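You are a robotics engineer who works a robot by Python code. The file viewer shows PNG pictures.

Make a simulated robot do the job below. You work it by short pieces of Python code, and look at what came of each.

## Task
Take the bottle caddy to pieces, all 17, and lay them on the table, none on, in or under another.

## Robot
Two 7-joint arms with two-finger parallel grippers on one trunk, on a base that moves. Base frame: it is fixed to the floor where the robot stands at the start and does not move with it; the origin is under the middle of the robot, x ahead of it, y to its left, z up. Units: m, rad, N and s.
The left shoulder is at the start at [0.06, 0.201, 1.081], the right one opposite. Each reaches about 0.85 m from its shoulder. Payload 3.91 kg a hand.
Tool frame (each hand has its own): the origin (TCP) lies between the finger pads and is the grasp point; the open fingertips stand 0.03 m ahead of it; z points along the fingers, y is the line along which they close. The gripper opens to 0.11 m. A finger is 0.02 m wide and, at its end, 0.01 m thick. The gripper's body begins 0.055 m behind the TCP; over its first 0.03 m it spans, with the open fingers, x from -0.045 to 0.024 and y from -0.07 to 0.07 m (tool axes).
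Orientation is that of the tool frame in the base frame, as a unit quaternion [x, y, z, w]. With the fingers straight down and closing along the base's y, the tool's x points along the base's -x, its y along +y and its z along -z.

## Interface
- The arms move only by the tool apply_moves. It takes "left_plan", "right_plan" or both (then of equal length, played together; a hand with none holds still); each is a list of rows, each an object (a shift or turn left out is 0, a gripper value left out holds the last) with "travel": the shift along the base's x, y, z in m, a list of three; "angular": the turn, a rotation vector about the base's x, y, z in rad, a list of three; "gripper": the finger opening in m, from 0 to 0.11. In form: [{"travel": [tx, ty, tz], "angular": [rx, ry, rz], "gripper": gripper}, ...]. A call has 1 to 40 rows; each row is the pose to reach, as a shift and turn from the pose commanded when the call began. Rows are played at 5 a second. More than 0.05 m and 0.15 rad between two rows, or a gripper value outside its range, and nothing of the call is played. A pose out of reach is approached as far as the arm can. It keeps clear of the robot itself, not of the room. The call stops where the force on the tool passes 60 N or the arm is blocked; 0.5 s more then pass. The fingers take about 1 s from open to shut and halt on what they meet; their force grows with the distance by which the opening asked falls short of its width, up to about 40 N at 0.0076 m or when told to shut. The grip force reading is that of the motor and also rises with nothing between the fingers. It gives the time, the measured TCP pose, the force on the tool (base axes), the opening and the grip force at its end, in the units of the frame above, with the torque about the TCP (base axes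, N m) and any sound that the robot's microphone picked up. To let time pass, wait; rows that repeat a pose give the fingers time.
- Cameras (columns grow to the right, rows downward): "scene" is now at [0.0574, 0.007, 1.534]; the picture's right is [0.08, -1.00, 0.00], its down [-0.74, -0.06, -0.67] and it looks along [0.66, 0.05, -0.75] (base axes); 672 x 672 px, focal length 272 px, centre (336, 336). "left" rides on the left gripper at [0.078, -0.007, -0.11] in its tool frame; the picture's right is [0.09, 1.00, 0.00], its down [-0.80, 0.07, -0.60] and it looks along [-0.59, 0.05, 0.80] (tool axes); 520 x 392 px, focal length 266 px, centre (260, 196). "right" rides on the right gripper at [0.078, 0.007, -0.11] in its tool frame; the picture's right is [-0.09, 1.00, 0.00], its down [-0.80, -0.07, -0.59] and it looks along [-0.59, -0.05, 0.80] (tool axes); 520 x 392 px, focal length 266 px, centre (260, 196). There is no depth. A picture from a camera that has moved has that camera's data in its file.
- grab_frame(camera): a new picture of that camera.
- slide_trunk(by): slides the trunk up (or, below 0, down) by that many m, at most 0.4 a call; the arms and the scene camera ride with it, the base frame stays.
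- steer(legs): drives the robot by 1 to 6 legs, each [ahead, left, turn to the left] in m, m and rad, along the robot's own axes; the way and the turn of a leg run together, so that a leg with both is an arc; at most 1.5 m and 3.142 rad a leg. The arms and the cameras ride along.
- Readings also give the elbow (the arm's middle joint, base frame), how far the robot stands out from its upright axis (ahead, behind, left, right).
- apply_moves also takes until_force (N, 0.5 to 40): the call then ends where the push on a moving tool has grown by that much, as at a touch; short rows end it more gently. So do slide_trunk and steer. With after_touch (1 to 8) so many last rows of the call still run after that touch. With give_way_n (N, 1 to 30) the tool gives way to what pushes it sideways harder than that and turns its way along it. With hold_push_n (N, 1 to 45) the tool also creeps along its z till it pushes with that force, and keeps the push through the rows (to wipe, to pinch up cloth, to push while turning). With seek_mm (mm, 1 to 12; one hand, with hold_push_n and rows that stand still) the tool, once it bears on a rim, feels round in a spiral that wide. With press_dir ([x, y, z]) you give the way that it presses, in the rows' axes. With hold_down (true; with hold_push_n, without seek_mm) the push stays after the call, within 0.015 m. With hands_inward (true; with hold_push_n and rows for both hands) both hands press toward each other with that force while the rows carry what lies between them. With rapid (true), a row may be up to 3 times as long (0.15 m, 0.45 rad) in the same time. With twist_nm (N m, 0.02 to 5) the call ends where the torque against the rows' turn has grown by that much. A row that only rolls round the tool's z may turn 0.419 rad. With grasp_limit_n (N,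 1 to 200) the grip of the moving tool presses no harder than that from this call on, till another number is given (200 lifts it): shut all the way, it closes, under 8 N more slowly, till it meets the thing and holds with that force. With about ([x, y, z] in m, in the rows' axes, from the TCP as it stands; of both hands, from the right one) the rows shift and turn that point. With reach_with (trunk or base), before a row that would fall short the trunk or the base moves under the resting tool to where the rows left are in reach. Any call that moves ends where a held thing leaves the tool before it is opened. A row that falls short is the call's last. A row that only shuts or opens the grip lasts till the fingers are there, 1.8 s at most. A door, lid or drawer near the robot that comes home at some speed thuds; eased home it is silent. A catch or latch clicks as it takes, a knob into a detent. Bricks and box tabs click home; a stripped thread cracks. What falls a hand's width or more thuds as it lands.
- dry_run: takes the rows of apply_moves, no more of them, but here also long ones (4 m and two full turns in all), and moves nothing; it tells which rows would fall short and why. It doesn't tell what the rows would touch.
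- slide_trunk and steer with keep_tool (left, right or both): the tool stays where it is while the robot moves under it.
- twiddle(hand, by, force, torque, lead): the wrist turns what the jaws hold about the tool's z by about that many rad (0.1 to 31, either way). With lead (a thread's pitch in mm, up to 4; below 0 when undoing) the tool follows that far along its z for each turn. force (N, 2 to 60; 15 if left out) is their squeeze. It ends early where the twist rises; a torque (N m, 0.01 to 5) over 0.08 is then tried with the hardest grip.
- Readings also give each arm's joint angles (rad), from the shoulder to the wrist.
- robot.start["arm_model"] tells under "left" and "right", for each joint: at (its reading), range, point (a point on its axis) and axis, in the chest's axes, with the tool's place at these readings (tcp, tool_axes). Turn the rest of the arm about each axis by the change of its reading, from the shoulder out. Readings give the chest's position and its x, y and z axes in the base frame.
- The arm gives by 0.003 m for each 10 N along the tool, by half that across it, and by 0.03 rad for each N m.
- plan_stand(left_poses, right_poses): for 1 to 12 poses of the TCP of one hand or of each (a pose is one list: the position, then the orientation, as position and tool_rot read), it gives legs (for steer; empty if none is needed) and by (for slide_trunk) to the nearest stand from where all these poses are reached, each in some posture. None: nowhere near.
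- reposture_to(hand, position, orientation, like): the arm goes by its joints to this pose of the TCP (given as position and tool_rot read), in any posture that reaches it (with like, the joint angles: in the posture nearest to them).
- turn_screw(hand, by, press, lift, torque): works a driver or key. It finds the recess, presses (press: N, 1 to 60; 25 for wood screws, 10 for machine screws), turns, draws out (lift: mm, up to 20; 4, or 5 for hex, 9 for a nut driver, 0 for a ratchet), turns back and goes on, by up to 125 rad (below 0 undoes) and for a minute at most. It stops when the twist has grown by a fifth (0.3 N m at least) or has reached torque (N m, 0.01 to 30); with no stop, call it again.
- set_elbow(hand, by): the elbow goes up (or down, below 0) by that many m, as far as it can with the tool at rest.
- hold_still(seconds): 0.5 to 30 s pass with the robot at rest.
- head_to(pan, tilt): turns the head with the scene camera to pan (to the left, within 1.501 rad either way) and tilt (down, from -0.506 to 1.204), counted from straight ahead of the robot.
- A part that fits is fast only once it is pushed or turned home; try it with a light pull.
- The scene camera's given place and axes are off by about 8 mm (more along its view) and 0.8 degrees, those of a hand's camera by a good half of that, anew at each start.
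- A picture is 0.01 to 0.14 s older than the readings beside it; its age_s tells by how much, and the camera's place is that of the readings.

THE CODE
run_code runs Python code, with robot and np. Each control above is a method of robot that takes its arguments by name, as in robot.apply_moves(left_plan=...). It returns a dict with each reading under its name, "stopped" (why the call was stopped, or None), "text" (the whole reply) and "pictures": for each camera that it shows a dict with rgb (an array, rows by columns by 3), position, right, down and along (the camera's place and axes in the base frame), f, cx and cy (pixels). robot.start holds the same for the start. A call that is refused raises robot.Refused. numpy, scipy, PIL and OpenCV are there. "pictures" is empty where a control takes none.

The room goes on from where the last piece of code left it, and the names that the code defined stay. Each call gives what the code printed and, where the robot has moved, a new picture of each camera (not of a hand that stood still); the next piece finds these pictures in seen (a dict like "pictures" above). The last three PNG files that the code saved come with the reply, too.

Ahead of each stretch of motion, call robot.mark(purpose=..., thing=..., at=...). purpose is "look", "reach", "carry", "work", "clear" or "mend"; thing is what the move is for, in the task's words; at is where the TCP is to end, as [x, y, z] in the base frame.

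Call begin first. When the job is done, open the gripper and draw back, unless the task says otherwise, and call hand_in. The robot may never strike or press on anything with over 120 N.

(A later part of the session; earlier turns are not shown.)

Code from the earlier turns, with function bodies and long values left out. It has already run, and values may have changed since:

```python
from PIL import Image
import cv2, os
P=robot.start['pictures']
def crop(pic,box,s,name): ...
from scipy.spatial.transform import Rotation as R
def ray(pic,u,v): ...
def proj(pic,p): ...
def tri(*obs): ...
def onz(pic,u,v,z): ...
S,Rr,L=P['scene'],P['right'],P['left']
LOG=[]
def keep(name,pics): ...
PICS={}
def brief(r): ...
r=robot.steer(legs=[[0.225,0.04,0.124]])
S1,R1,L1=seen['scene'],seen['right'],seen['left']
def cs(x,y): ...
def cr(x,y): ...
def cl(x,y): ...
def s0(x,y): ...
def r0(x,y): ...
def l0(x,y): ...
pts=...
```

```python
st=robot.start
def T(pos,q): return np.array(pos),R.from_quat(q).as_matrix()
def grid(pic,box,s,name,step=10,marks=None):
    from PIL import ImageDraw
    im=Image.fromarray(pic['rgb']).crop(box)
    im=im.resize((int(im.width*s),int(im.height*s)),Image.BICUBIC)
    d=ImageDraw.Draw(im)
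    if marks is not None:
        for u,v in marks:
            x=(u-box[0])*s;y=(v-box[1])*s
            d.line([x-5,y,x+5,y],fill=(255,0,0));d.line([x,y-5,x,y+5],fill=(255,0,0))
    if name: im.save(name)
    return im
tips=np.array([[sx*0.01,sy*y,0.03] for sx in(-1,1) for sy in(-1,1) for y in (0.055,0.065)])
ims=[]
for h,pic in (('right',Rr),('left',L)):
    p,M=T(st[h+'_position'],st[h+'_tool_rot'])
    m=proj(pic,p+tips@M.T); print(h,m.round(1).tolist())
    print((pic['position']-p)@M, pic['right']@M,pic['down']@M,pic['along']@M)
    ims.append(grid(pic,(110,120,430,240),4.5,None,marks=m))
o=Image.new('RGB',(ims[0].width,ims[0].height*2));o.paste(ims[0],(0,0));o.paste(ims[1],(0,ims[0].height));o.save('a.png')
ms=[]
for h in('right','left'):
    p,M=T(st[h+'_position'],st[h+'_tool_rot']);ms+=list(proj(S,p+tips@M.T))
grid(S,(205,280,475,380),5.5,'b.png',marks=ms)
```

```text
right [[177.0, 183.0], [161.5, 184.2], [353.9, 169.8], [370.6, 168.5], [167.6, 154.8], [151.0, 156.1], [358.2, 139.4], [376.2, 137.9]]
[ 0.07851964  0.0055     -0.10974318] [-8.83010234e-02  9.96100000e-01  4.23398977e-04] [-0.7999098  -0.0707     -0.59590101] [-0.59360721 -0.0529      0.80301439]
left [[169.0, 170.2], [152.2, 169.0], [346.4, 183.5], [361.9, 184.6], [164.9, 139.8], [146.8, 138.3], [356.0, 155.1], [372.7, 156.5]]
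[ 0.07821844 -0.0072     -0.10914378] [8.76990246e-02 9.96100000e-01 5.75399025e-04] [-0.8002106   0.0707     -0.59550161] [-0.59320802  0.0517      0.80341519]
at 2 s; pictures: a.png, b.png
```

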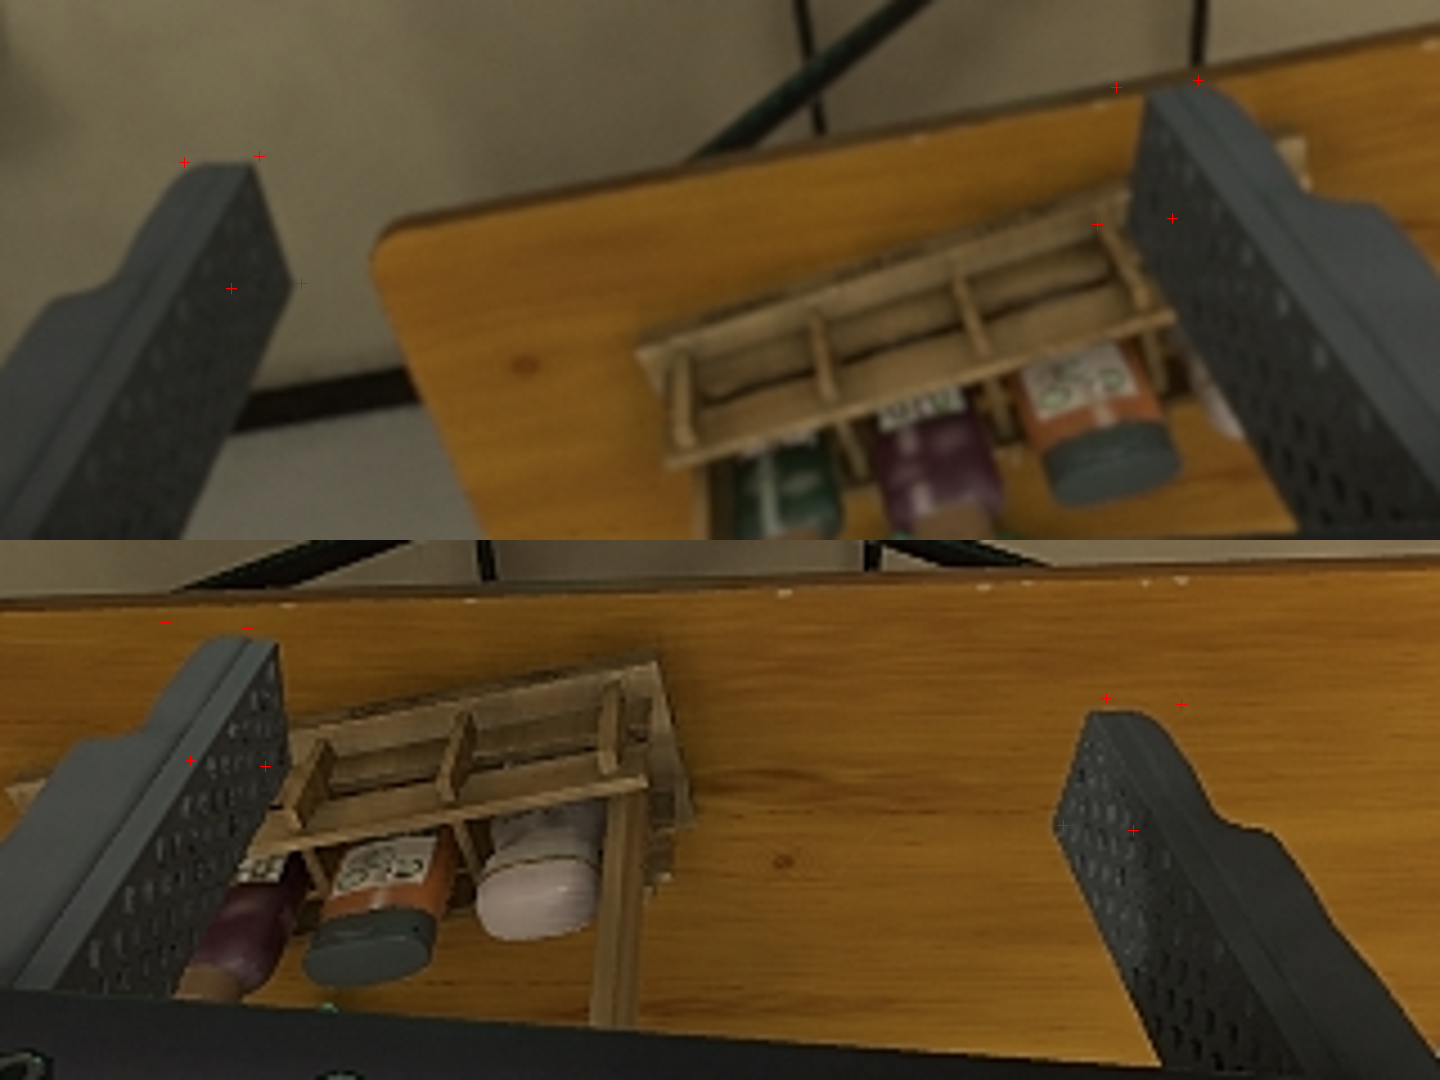

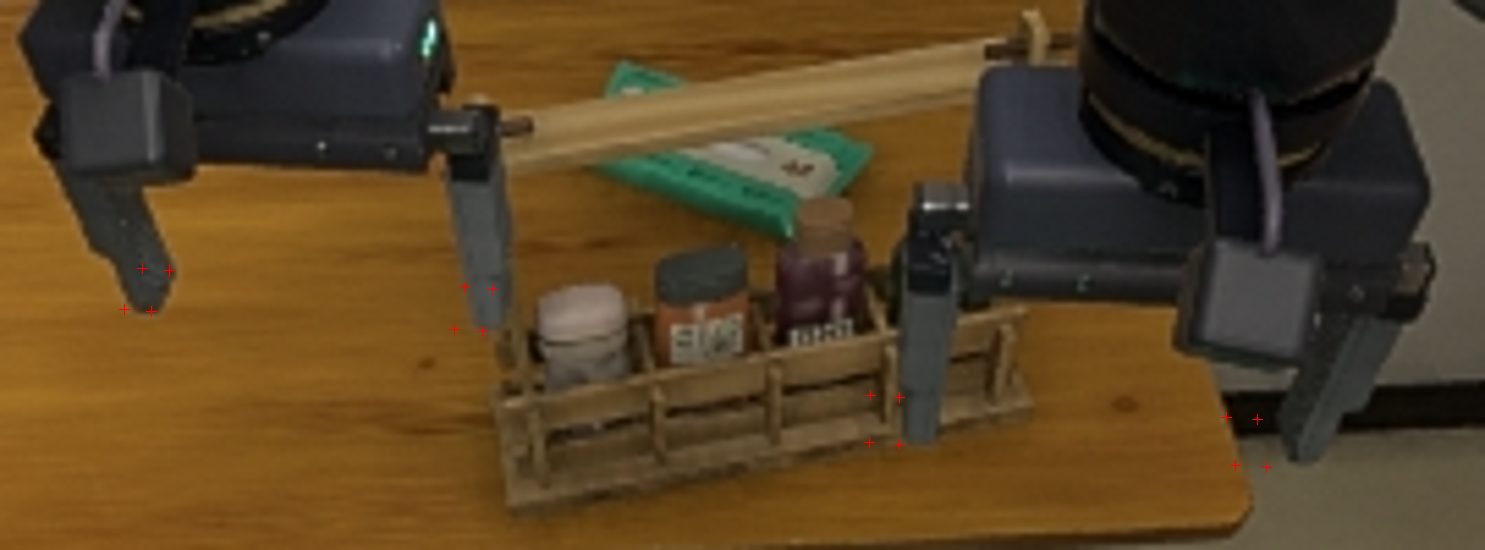

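```python
from scipy.optimize import least_squares
from scipy.sparse import lil_matrix
def name_of(pic):
    for k,v in PICS.items():
        if v is pic: return k
def corr(pic,m,e=None):
    B=np.stack([pic['right'],pic['down'],pic['along']],1)
    u,_,vt=np.linalg.svd(B);B=u@vt
    if e is not None: m=m+e
    q=dict(pic);q['position']=pic['position']+B@m[:3]
    B2=B@R.from_rotvec(m[3:6]).as_matrix()
    q['right'],q['down'],q['along']=B2.T
    return q
CAMS=['scene','right','left']
def camof(n): return n.split('_')[-1]
OBS={k:[(name_of(p),u,v) for p,u,v in o] for k,o in pts.items()}
OBS['mark']=[('s0_scene',270+70/7,265+820/7),('s0_left',130+1080/7,125+46/7)]
for k in ['handBL','cap1','cap2','cap3','cap4']: OBS.pop(k)
TIP=[] # (pic name, hand, sx, sy, u, v)
for n,h,l in [('s0_right','right',[(1,-1,251,163),(-1,-1,293,286),(1,1,1148,92),(-1,1,1128,222)]),('s0_left','left',[(1,-1,277,102),(-1,-1,289,232),(1,1,1091,174),(-1,1,1054,292)])]:
    for sx,sy,x,y in l: TIP.append((n,h,sx,sy,110+x/4.5,120+y/4.5))
for h,sy,x,y in [('left',1,163,311),('left',-1,474,327),('right',1,936,443),('right',-1,1288,460)]:
    TIP.append(('s0_scene',h,1,sy,205+x/5.5,280+y/5.5))
NOM={'left':np.array([0.078,-0.007,-0.11]),'right':np.array([0.078,0.007,-0.11])}
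def BA(OBS,extra=None,verbose=True,sig=0.5):
    global MOUNT,PE,PT,TIPG
    keys=list(OBS);names=sorted({o[0] for k in keys for o in OBS[k]}|{t[0] for t in TIP})
    x0=np.concatenate([np.zeros(18),np.zeros(6*len(names)),[0.0096,0.055,0.03]]+[tri(*[(PICS[n],u,v) for n,u,v in OBS[k]])[0] for k in keys])
    def unpack(x):
        m={c:x[6*i:6*i+6] for i,c in enumerate(CAMS)}
        e={n:x[18+6*i:24+6*i] for i,n in enumerate(names)}
        o=18+6*len(names)
        return m,e,x[o:o+3],dict(zip(keys,x[o+3:].reshape(-1,3)))
    def res(x):
        m,e,g,p=unpack(x);r=[]
        C={n:corr(PICS[n],m[camof(n)],e[n]) for n in names}
        for k in keys:
            for n,u,v in OBS[k]: r+=list((proj(C[n],p[k])-[u,v])/sig)
        for n,h,sx,sy,u,v in TIP:
            tp,M=T(st[h+'_position'],st[h+'_tool_rot'])
            cc=C[n] if n.endswith('scene') else corr(PICS[n],m[camof(n)])
            if not n.endswith('scene'): tp=PICS[n]['position']-M@NOM[h]
            r+=list((proj(cc,tp+M@np.array([sx*g[0],sy*g[1],g[2]]))-[u,v])/0.8)
        r+=list(m['scene']/[.006,.006,.01,.01,.01,.01])
        for c in('left','right'): r+=list(m[c]/[.003,.003,.005,.006,.006,.006])
        for n in names: r+=list(e[n]/[.0007,.0007,.0007,.002,.002,.002])
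        r+=list((g-[0.0096,0.055,0.03])/[.0005,.0004,.001])
        if extra: r+=list(extra(p))
        return np.array(r)
    s=least_squares(res,x0,loss='soft_l1',f_scale=2.0,x_scale=0.002)
    MOUNT,PE,TIPG,PT=unpack(s.x)
    if verbose:
        print('cost',s.cost,len(s.fun));print({c:MOUNT[c].round(4).tolist() for c in CAMS},TIPG)
        for k in keys: print(k,PT[k].round(4),[(proj(CP(n),PT[k])-[u,v]).round(1).tolist() for n,u,v in OBS[k]])
def CP(n): return corr(PICS[n],MOUNT[camof(n)],PE.get(n))
def ex(p):
    z=lambda k:p[k][2]
    return [(z('baseFL')-z('baseFR'))/.001,(z('baseFL')-z('baseBL'))/.001,(z('knot')-z('knot2'))/.001,(z('knot')-z('mark'))/.002,(z('railFL')-z('railFR'))/.001,(z('ear1')-z('ear3'))/.001,(z('ear1')-z('ear2'))/.001,(z('pinLin')-z('pinRin'))/.001,(z('pinLin')-z('pinLout'))/.001]
BA(OBS,ex)
```

```text
cost 44.79634303328559 206
{'scene': [-0.007, 0.0015, 0.0165, -0.0001, -0.0041, 0.0071], 'right': [-0.003, -0.0023, 0.0064, -0.0049, 0.0015, -0.001], 'left': [-0.0009, 0.0004, -0.0072, 0.0076, -0.0003, -0.004]} [0.00949587 0.0550684  0.0297686 ]
baseFL [0.5711 0.1876 0.763 ] [[-0.1, -0.0], [-0.1, 0.2], [-0.2, 0.0], [-0.1, 0.4], [0.3, -0.2]]
baseFR [ 0.6702 -0.1341  0.7629] [[0.2, 0.4], [0.3, 0.1], [-0.2, 0.1], [0.1, -0.6], [0.1, -0.3]]
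baseBL [0.6616 0.2124 0.7628] [[-0.9, 5.5], [-0.3, 0.1], [-0.1, 0.9]]
handFL [0.5997 0.19   1.0137] [[-0.1, 1.1], [0.1, 0.0], [-0.1, 0.3]]
pinLout [0.6145 0.2037 1.0197] [[-0.2, 0.1], [0.0, 0.3], [-0.1, -0.2]]
pinLin [0.6284 0.1553 1.02  ] [[0.2, -0.3], [0.0, -0.3], [0.2, 0.1], [0.6, -0.2]]
tenL [0.6203 0.1792 1.0351] [[0.1, 0.0], [0.1, -0.5], [-0.1, 0.5]]
railFL [0.5927 0.1859 0.8345] [[0.1, -0.4], [0.1, 0.4], [0.0, -0.3], [0.2, -0.0], [0.1, -0.5]]
railFR [ 0.6867 -0.1197  0.8344] [[0.0, -0.2], [0.1, -0.2], [0.0, 0.1], [-0.1, 0.2]]
knot [0.6864 0.2647 0.7512] [[0.1, 0.1], [0.1, -0.1], [0.1, 0.1], [-0.0, 0.2]]
knot2 [ 0.6843 -0.195   0.7513] [[-0.3, -0.0], [-0.1, 0.1], [0.1, 0.2]]
pinRin [ 0.7005 -0.0735  1.0201] [[0.0, 0.0], [0.0, 0.1]]
earL [0.5875 0.1684 0.8294] [[0.0, -0.5], [-0.1, -0.1], [0.1, -0.2]]
ear1 [0.6086 0.0989 0.8291] [[0.2, -0.4], [0.1, 0.0], [0.1, -0.2]]
ear2 [0.6305 0.03   0.8293] [[0.1, -0.4], [-0.2, -0.7], [0.2, 0.3]]
ear3 [ 0.6512 -0.0393  0.829 ] [[0.1, -0.2], [0.0, 0.5], [0.1, -0.5]]
mark [0.5358 0.2432 0.7508] [[-0.3, -0.3], [-0.2, -0.2]]
at 2 s; pictures: none, as the robot has not moved
```

```python
OBS['baseBL']=OBS['baseBL'][1:]
OBS['handBL']=[('s1_left',1035/6,10+615/6),('s1_scene',300+105/7,340+185/7)]
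BA(OBS,ex,verbose=False)
ZT=0.751
d=PT['baseFL']-PT['baseFR'];TH=np.arctan2(-d[0],d[1]);print(TH,np.linalg.norm(d))
def setframe(O_,TH_):
    global O,TH,MC
    O=np.array(O_);TH=TH_;MC=R.from_rotvec([0,0,TH]).as_matrix()
mid=(PT['baseFL']+PT['baseFR'])/2
MC=R.from_rotvec([0,0,TH]).as_matrix()
wc=((PT['pinLin']+PT['pinLout']+PT['pinRin']+PT['tenL'])/4-mid)@MC[:,0]
setframe([*(mid+MC[:,0]*wc)[:2],0],TH);print(O)
toC=lambda p:((np.array(p)-O)@MC)
toW=lambda p:O+np.array(p)@MC.T
for k in PT: print(k,toC(PT[k]).round(4))
def ortho(c,z,x0,x1,y0,y1,res=0.001):
    xs=np.arange(x1,x0,-res);ys=np.arange(y1,y0,-res)
    X,Y=np.meshgrid(xs,ys,indexing='ij')
    uv=proj(c,np.stack([X,Y,np.full_like(X,z)],-1)).astype(np.float32)-0.5
    return cv2.remap(c['rgb'],uv[...,0],uv[...,1],cv2.INTER_CUBIC)
def gridlines(im,x1,y1,res=0.001,step=0.1):
    im=im.copy()
    for x in np.arange(np.floor(x1/step)*step,x1-im.shape[0]*res,-step):
        i=int(round((x1-x)/res));cv2.line(im,(0,i),(im.shape[1],i),(255,255,255),1);cv2.putText(im,'%.1f'%x,(2,i-3),0,0.5,(255,255,0),1)
    for y in np.arange(np.floor(y1/step)*step,y1-im.shape[1]*res,-step):
        i=int(round((y1-y)/res));cv2.line(im,(i,0),(i,im.shape[0]),(255,255,255),1);cv2.putText(im,'%.1f'%y,(i+2,14),0,0.5,(255,255,0),1)
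    return im
Image.fromarray(gridlines(ortho(CP('s1_scene'),ZT,0.4,1.3,-0.4,0.8),1.3,0.8)).save('a.png')
Image.fromarray(gridlines(ortho(CP('s1_left'),ZT,0.4,1.3,-0.4,0.8),1.3,0.8)).save('b.png')
```

```text
0.29914925652219665 0.3366271138126733
[0.66433678 0.04008087 0.        ]
baseFL [-0.0458  0.1683  0.7631]
baseFR [-0.0458 -0.1683  0.763 ]
baseBL [0.0471 0.1662 0.7628]
handFL [-0.0176  0.1622  1.0138]
pinLout [5.0000e-04 1.7100e-01 1.0198e+00]
pinLin [-4.0000e-04  1.2060e-01  1.0201e+00]
tenL [-0.0011  0.1459  1.0353]
railFL [-0.0256  0.1604  0.8347]
railFR [-0.0258 -0.1593  0.8345]
knot [0.087  0.2081 0.7516]
knot2 [-0.0503 -0.2305  0.7517]
pinRin [ 1.0000e-03 -1.1920e-01  1.0202e+00]
earL [-0.0358  0.1452  0.8297]
ear1 [-0.036   0.0725  0.8293]
ear2 [-3.540e-02  3.000e-04  8.295e-01]
ear3 [-0.036  -0.072   0.8292]
mark [-0.0633  0.232   0.7512]
handBL [0.0181 0.1608 1.0105]
at 2 s; pictures: a.png, b.png
```

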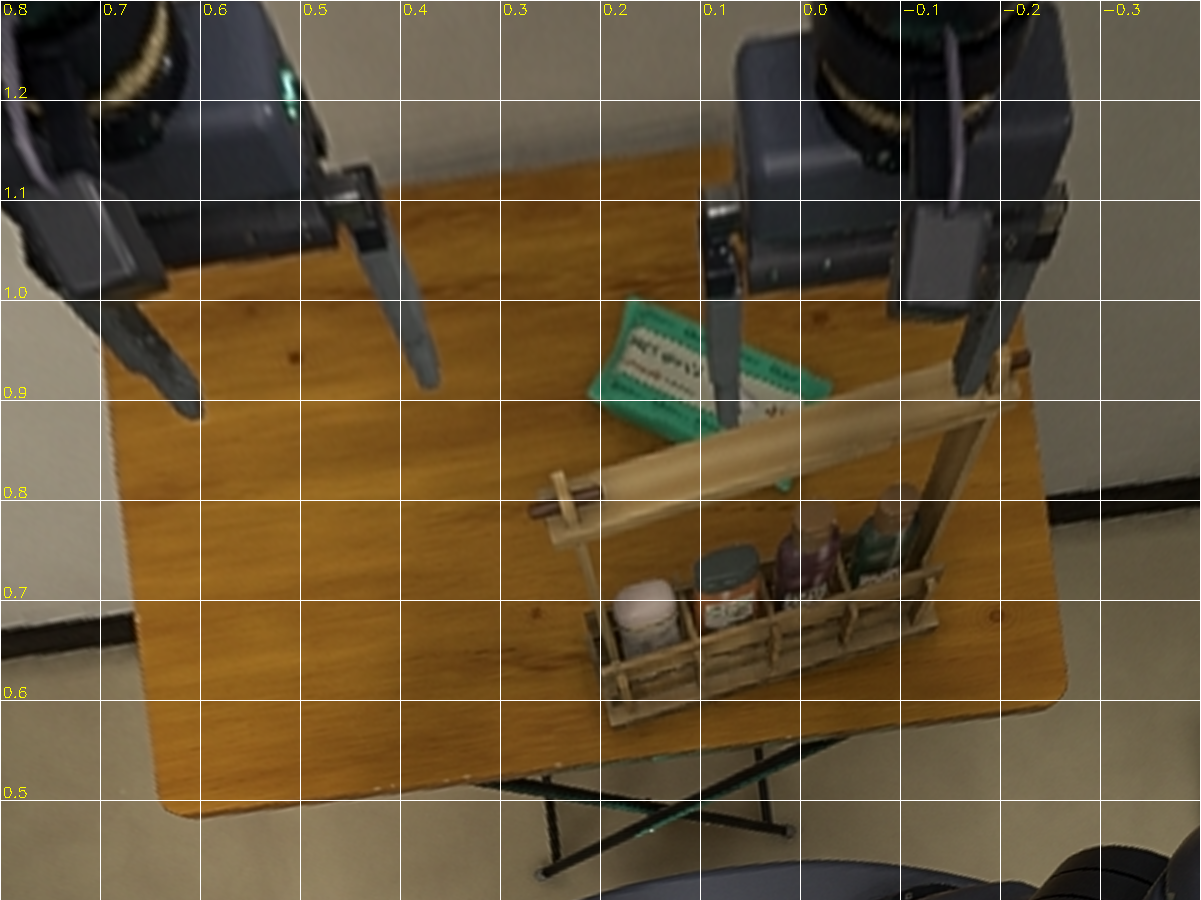

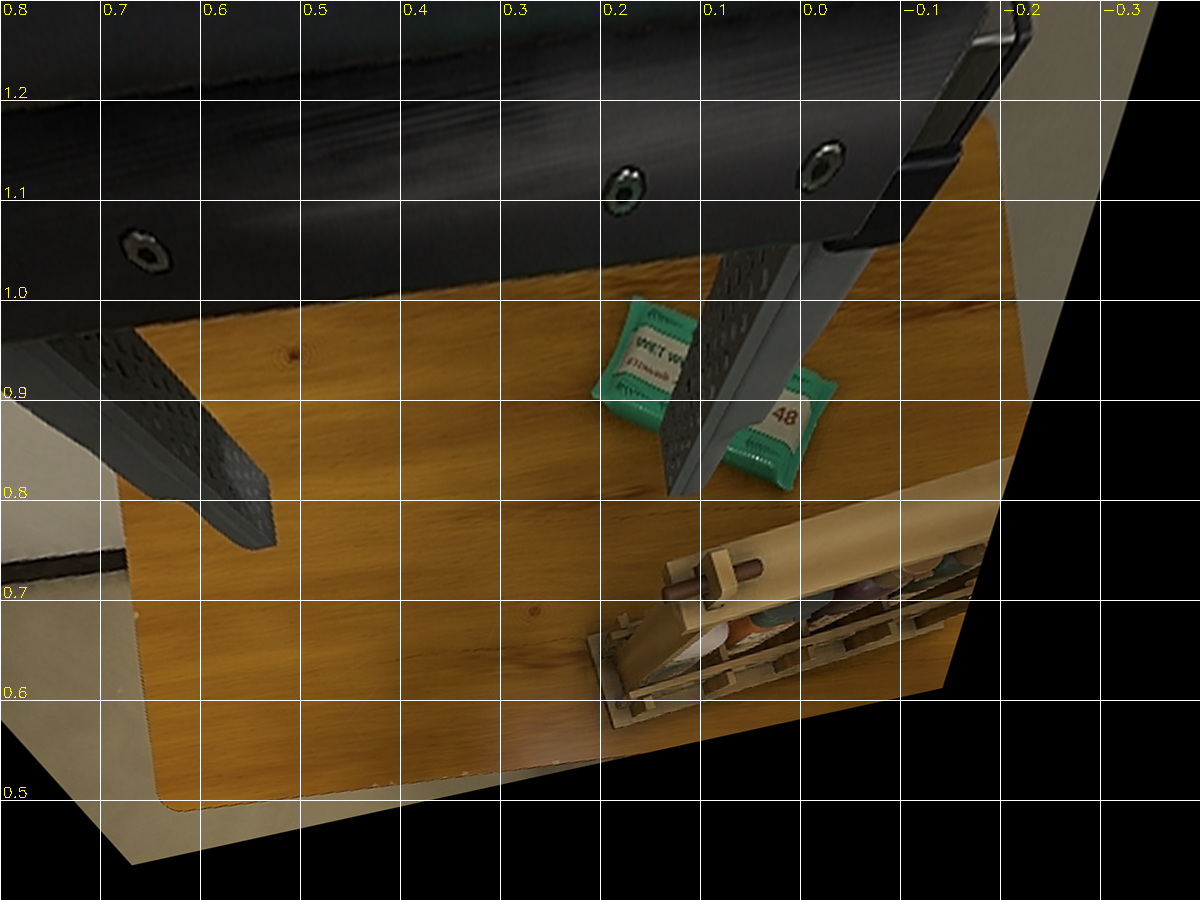

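```python
from PIL import ImageDraw
def boxedges(b,f=None):
    (x0,x1),(y0,y1),(z0,z1)=b
    V=np.array([[x,y,z] for x in(x0,x1) for y in(y0,y1) for z in(z0,z1)])
    V=(f or toW)(V)
    return [(V[i],V[j]) for i in range(8) for j in range(i) if bin(i^j).count('1')==1]
def show(c,box,s,name=None,boxes=(),marks=(),gamma=0.8,f=None,segs=()):
    a=(255*(c['rgb']/255.)**gamma).astype(np.uint8)
    im=Image.fromarray(a).crop(box);im=im.resize((int(im.width*s),int(im.height*s)),Image.BICUBIC)
    d=ImageDraw.Draw(im);cols=[(255,0,0),(0,255,0),(0,200,255),(255,0,255),(255,255,0),(255,255,255)]
    P2=lambda p:tuple((proj(c,p)-box[:2])*s)
    for i,b in enumerate(boxes):
        for p,q in boxedges(b,f):
            if (p-c['position'])@c['along']>0.01 and (q-c['position'])@c['along']>0.01: d.line([P2(p),P2(q)],fill=cols[i%6])
    for p,q in segs: d.line([P2(p),P2(q)],fill=(255,0,0))
    for m in marks:
        x,y=P2(m);d.line([x-5,y,x+5,y],fill=(255,0,0));d.line([x,y-5,x,y+5],fill=(255,0,0))
    if name: im.save(name)
    return im
B=dict(base=[(-.046,.046),(-.168,.168),(.751,.763)],
 earL=[(-.042,.042),(.141,.149),(.763,.829)],
 upF=[(-.029,-.023),(-.16,.16),(.798,.8345)],
 upB=[(.023,.029),(-.16,.16),(.798,.8345)],
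 div1=[(-.042,.042),(.0695,.0755),(.763,.829)],
 handle=[(-.018,.018),(-.162,.162),(1.002,1.014)],
 tenon=[(-.01,.01),(.141,.149),(1.014,1.035)],
 post=[(-.02,.02),(.141,.149),(.829,1.002)])
show(CP('s1_left'),(110,15,230,125),10,'a.png',B.values())
show(CP('s0_left'),(165,135,275,235),10,'b.png',B.values())
show(CP('s1_right'),(290,25,470,160),7,'c.png',B.values())
```

```text
at 2 s; pictures: a.png, b.png, c.png
```

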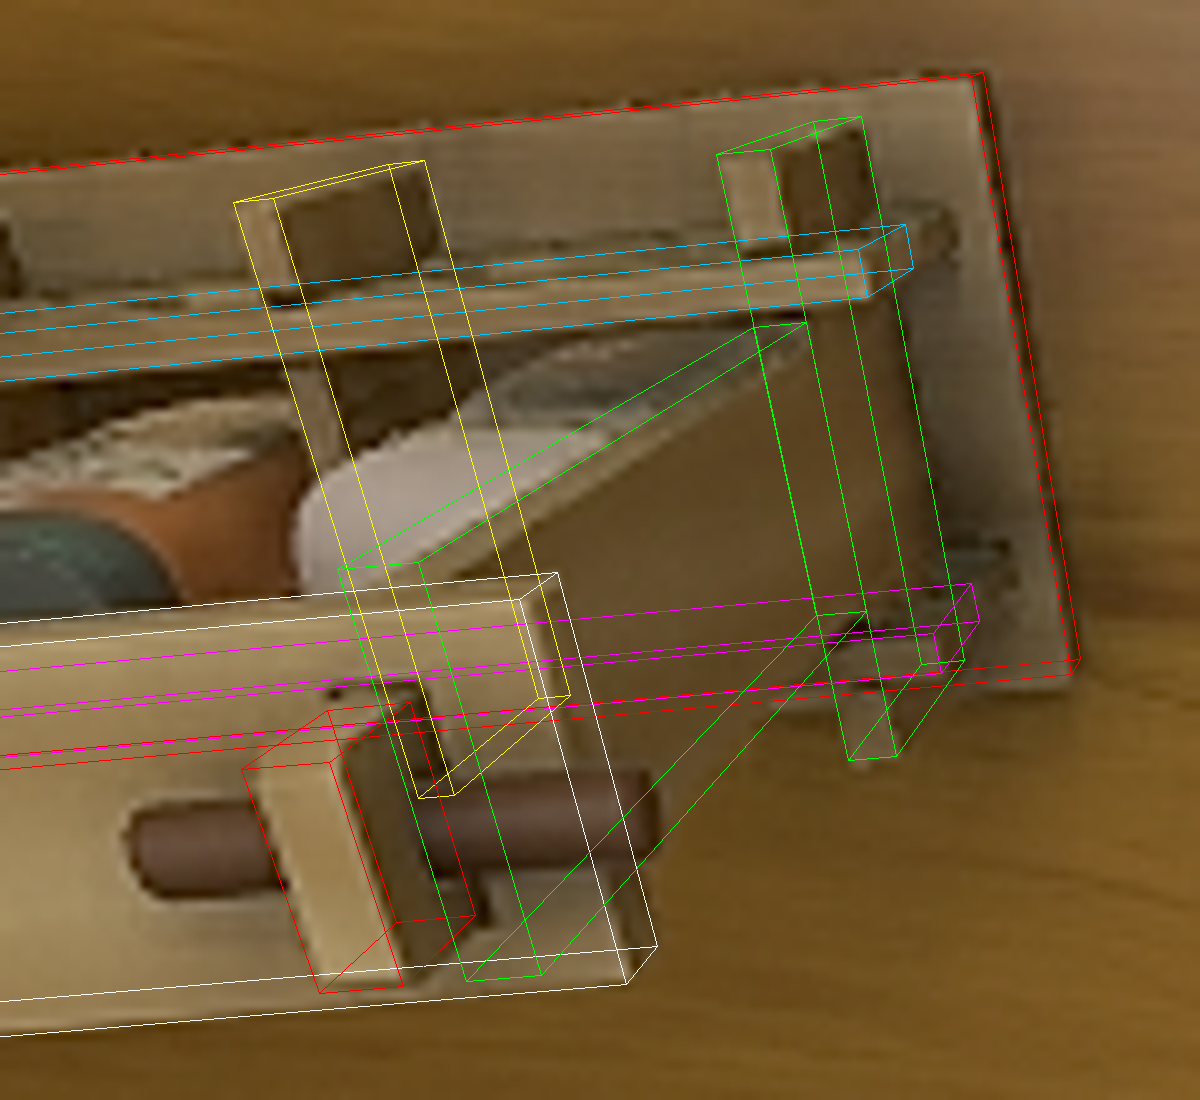

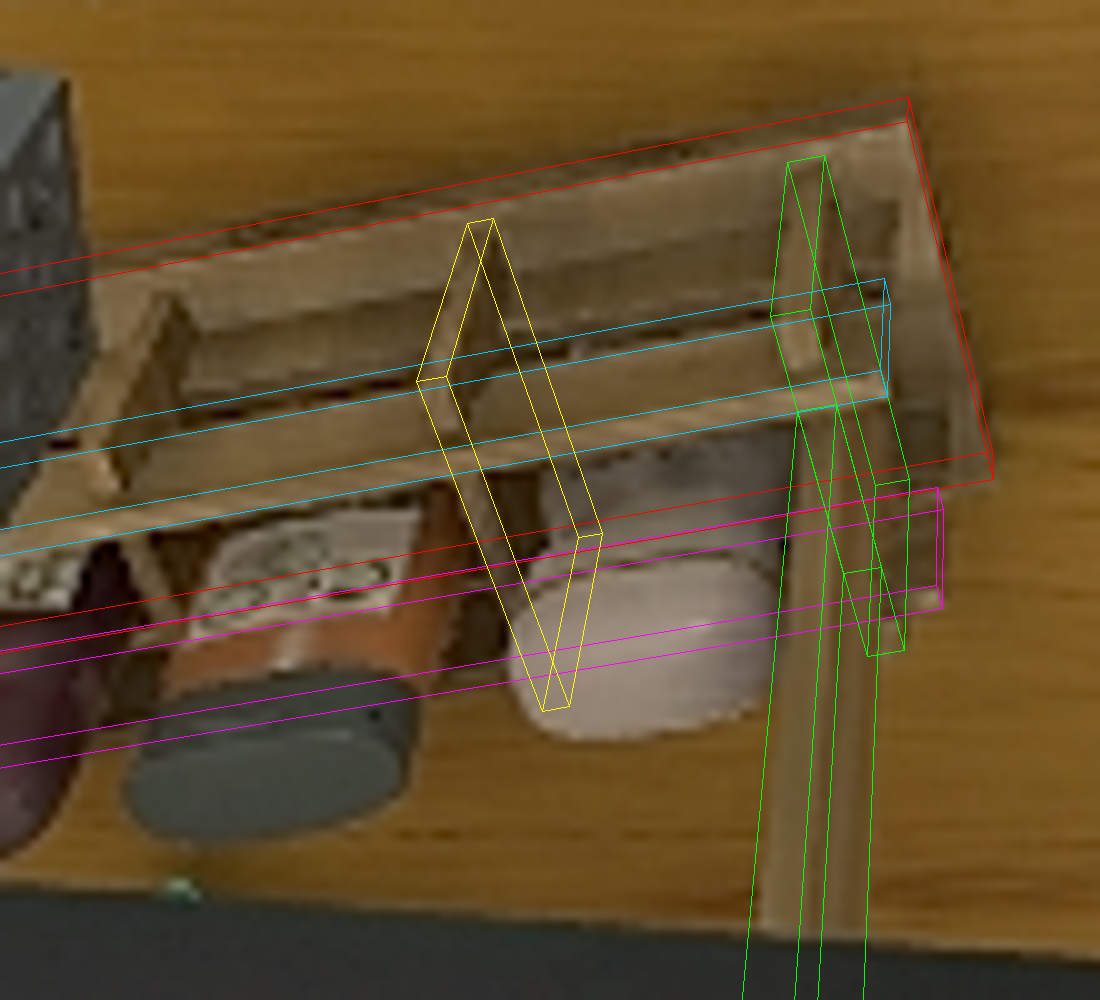

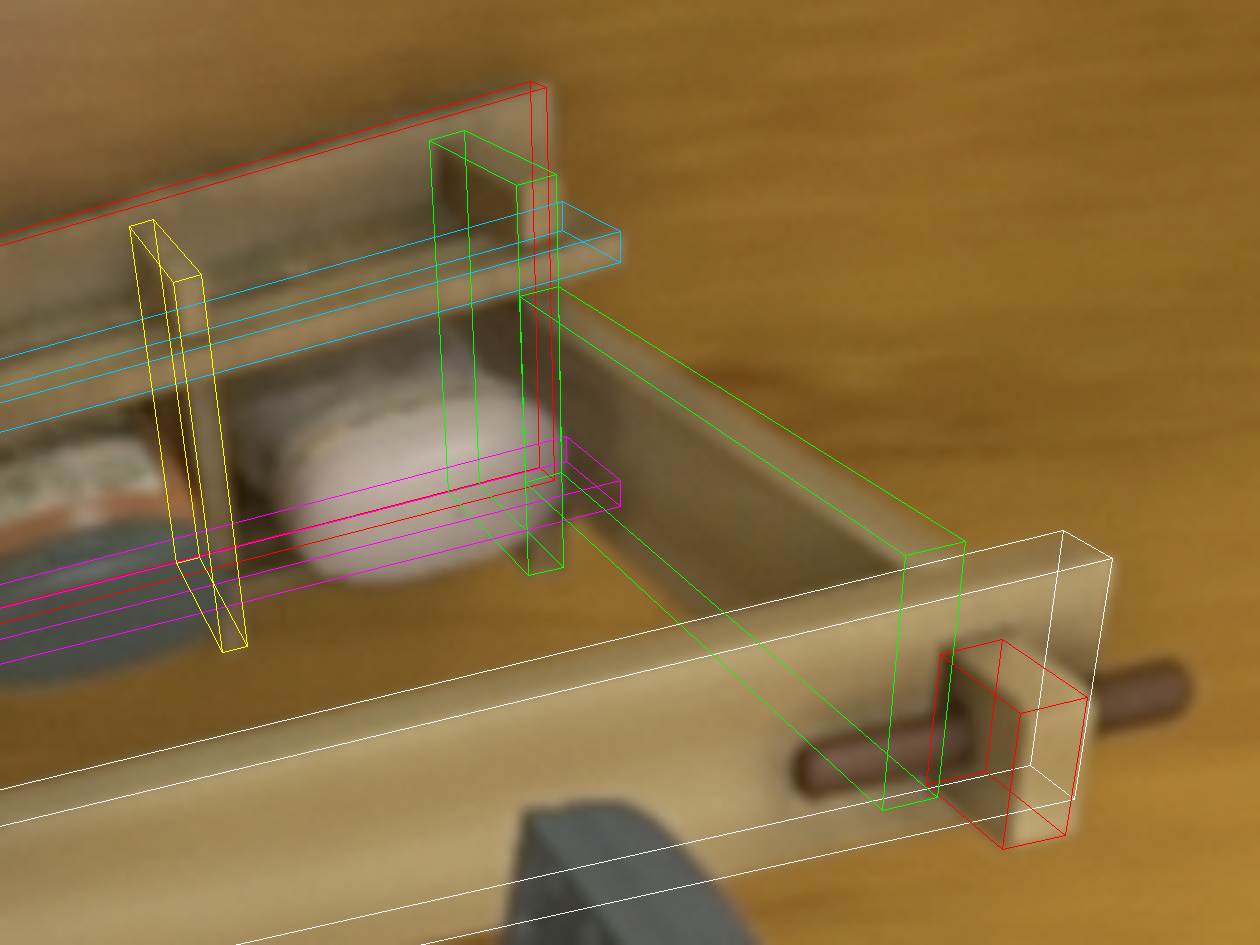

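```python
from scipy.spatial.transform import Slerp
R0=R.from_quat([0,1,0,0])
def Rz(a): return R.from_rotvec([0,0,a])
def down(yaw): return Rz(yaw)*R0
STATE=dict(r)
CMD={}
def meas(h): return np.array(STATE[h+'_position']),R.from_quat(STATE[h+'_tool_rot'])
def sync(h): CMD[h]=list(meas(h))
for h in('left','right'): sync(h)
GRIP={'left':0.11,'right':0.11}
def traj(h,wps,n=None,smooth=2.0,delay=0):
    """wps: dicts p, r, g, v (m a row), w (rad a row), t (least rows)"""
    p,r_=CMD[h];g=GRIP[h];Ps=[p];Rs=[r_];Gs=[g];ts=[0.]
    if delay: Ps.append(p);Rs.append(r_);Gs.append(g);ts.append(delay)
    for w in wps:
        p2=np.array(w.get('p',Ps[-1]),float);r2=w.get('r',Rs[-1]);g2=w.get('g',Gs[-1])
        dt=max(np.linalg.norm(p2-Ps[-1])/w.get('v',0.04),(r2*Rs[-1].inv()).magnitude()/w.get('w',0.125),w.get('t',1e-3))
        Ps.append(p2);Rs.append(r2);Gs.append(g2);ts.append(ts[-1]+dt)
    ts=np.array(ts);Ps=np.array(Ps);sl=Slerp(ts,R.concatenate(Rs));tot=ts[-1]+smooth
    N=int(np.ceil(tot-1e-6)) if n is None else n
    out=[]
    for i in range(1,N+1):
        t=np.clip(tot*i/N-np.linspace(0,smooth,15),0,ts[-1])
        out.append((np.array([np.interp(t,ts,Ps[:,k]).mean() for k in range(3)]),sl(t).mean(),float(np.interp(t,ts,Gs).mean())))
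    return out
def rows(h,tr):
    p,r_=CMD[h]
    return [dict(travel=(q-p).tolist(),angular=(s*r_.inv()).as_rotvec().tolist(),gripper=min(0.11,max(0.,round(g,5)))) for q,s,g in tr]
def plans(left=None,right=None,smooth=2.0,stretch=True):
    W={h:w for h,w in(('left',left),('right',right)) if w}
    tr={h:traj(h,w,smooth=smooth) for h,w in W.items()};N=max(len(t) for t in tr.values())
    for h in tr:
        if len(tr[h])<N: tr[h]=traj(h,W[h],n=N,smooth=smooth) if stretch else tr[h]+[tr[h][-1]]*(N-len(tr[h]))
    return tr
def dry(left=None,right=None,**k):
    tr=plans(left,right,**k);print('rows',len(next(iter(tr.values()))))
    print(robot.dry_run(**{h+'_plan':rows(h,t[:40]) for h,t in tr.items()})['text'])
def rep(r,hs=('left','right')):
    print('t',r.get('time'),'stopped:',r['stopped'])
    for h in hs:
        p,q=meas(h)
        print(' ',h,'C',toC(p).round(4),'err mm',((p-CMD[h][0])@MC*1000).round(1),'rot',((q*CMD[h][1].inv()).as_rotvec()@MC).round(3),'F',(np.array(r[h+'_wrist_force'])@MC).round(1),'Tq',(np.array(r[h+'_torque'])@MC).round(2),'w',r[h+'_grip_width'],'gf',r[h+'_grasp_force'])
    known=('time','left_','right_','trunk travel','robot x','stands out','chest','head pan')
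    for l in r['text'].split('\n'):
        if l and not l.startswith(known): print('  >',l)
def play(tr,quiet=False,**kw):
    N=len(next(iter(tr.values())))
    for a in range(0,N,40):
        r=robot.apply_moves(**{h+'_plan':rows(h,t[a:a+40]) for h,t in tr.items()},**kw)
        STATE.update(r);LOG.append({k:v for k,v in r.items() if k!='pictures'})
        for h,t in tr.items():
            e=t[a:a+40][-1];GRIP[h]=e[2]
            if r['stopped'] or any(k in kw for k in('hold_push_n','give_way_n')): sync(h)
            else: CMD[h]=[e[0],e[1]]
        if r['stopped']: break
    if not quiet or r['stopped']: rep(r)
    return r
def go(left=None,right=None,smooth=2.0,stretch=True,**kw): return play(plans(left,right,smooth,stretch),**kw)
def grip(left=None,right=None,**kw):
    return play({h:[(CMD[h][0],CMD[h][1],g)] for h,g in(('left',left),('right',right)) if g is not None},**kw)
def mark(purpose,thing,at): robot.mark(purpose=purpose,thing=thing,at=[round(float(x),3) for x in at])
RL=down(TH-np.pi/2);RR=down(TH+np.pi/2)
wl=[dict(p=toW([0,0.163,1.09]),r=RL,g=0.03)]
wr=[dict(p=toW([0,-0.085,1.09]),r=RR,g=0.06)]
dry(wl,wr)
c=CP('s1_left');print('pin depth',(toW([0,.16,1.02])-c['position'])@c['along'])
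```

```text
rows 16
every row is in reach
pin depth 0.2515854336868204
at 2 s; pictures: scene
```

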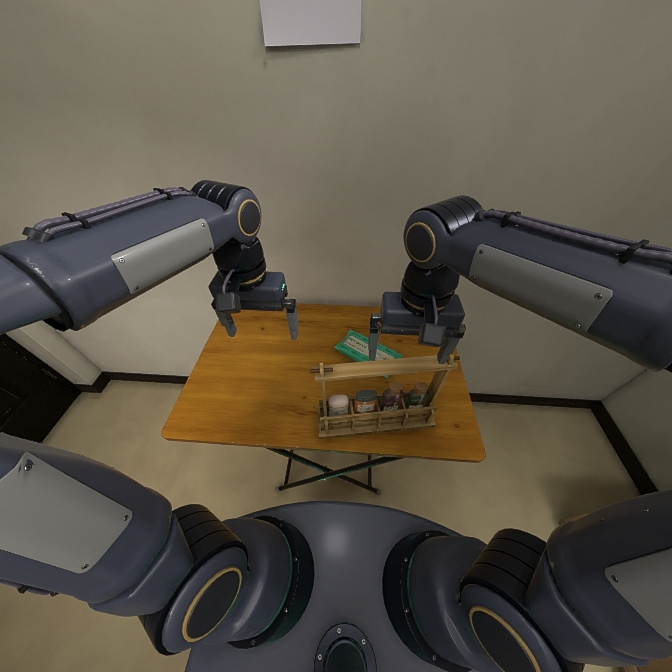

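```python
mark('reach','left pin of the caddy handle',toW([0,0.163,1.046]))
r=go(wl,wr)
print(r['left_joint angles'],r['right_joint angles'])
```

```text
t 7.1 stopped: None
  left C [-0.0025  0.1631  1.0895] err mm [-2.5  0.1 -0.5] rot [ 0.004 -0.002  0.005] F [-0.1  0.6  0.1] Tq [-0.02  0.02  0.01] w 0.03 gf 0.0
  right C [-0.0011 -0.0859  1.0908] err mm [-1.1 -0.9  0.8] rot [0.005 0.004 0.   ] F [-0.3 -0.4 -0.3] Tq [-0.01 -0.02  0.  ] w 0.0598 gf 0.0
  > left joints allow a turn about the tool's z of: [2.443, -5.061]
  > right joints allow a turn about the tool's z of: [5.585, -1.92]
[-0.41, 0.34, 0.082, 1.749, -0.36, 1.243, -0.75] [-0.232, 0.367, 0.089, 1.635, -0.375, 1.278, -1.295]
at 7 s; pictures: scene, right, left
```

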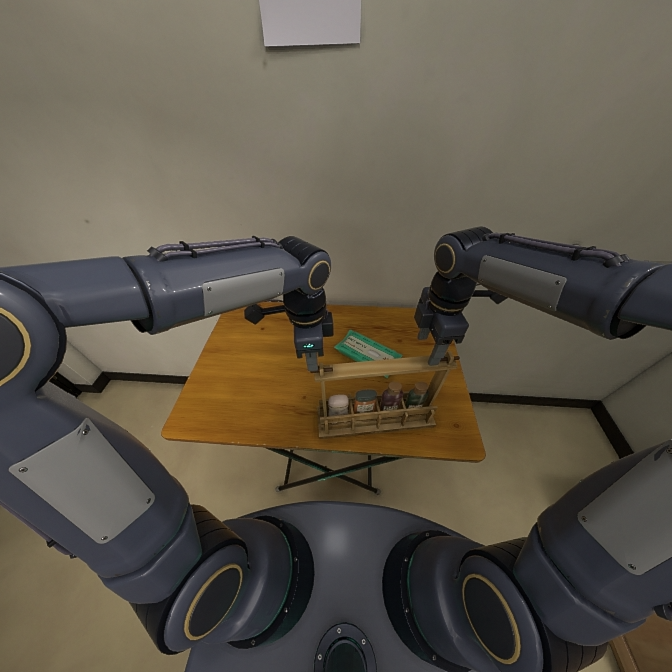

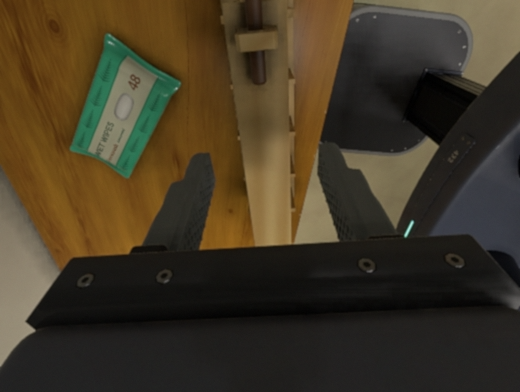

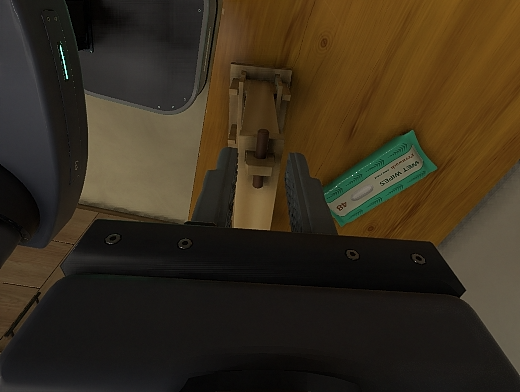

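```python
keep('s2',seen)
B['pinL']=[(-.0043,.0043),(.1205,.171),(1.0157,1.0243)]
B['pinR']=[(-.0043,.0043),(-.171,-.1205),(1.0157,1.0243)]
B['tenR']=[(-.01,.01),(-.149,-.141),(1.014,1.035)]
show(CP('s2_left'),(205,55,320,205),7,'a.png',B.values(),gamma=0.6)
show(CP('s2_left'),(205,55,320,205),7,'b.png',gamma=0.6)
show(CP('s2_right'),(200,0,330,130),7,'c.png',B.values())
for h in('left','right'):
    p,q=meas(h);print((seen[h]['position']-p)@q.as_matrix())
```

```text
[ 0.07697804 -0.00491487 -0.10940478]
[ 0.07759189  0.00566387 -0.10945624]
at 7 s; pictures: a.png, b.png, c.png
```

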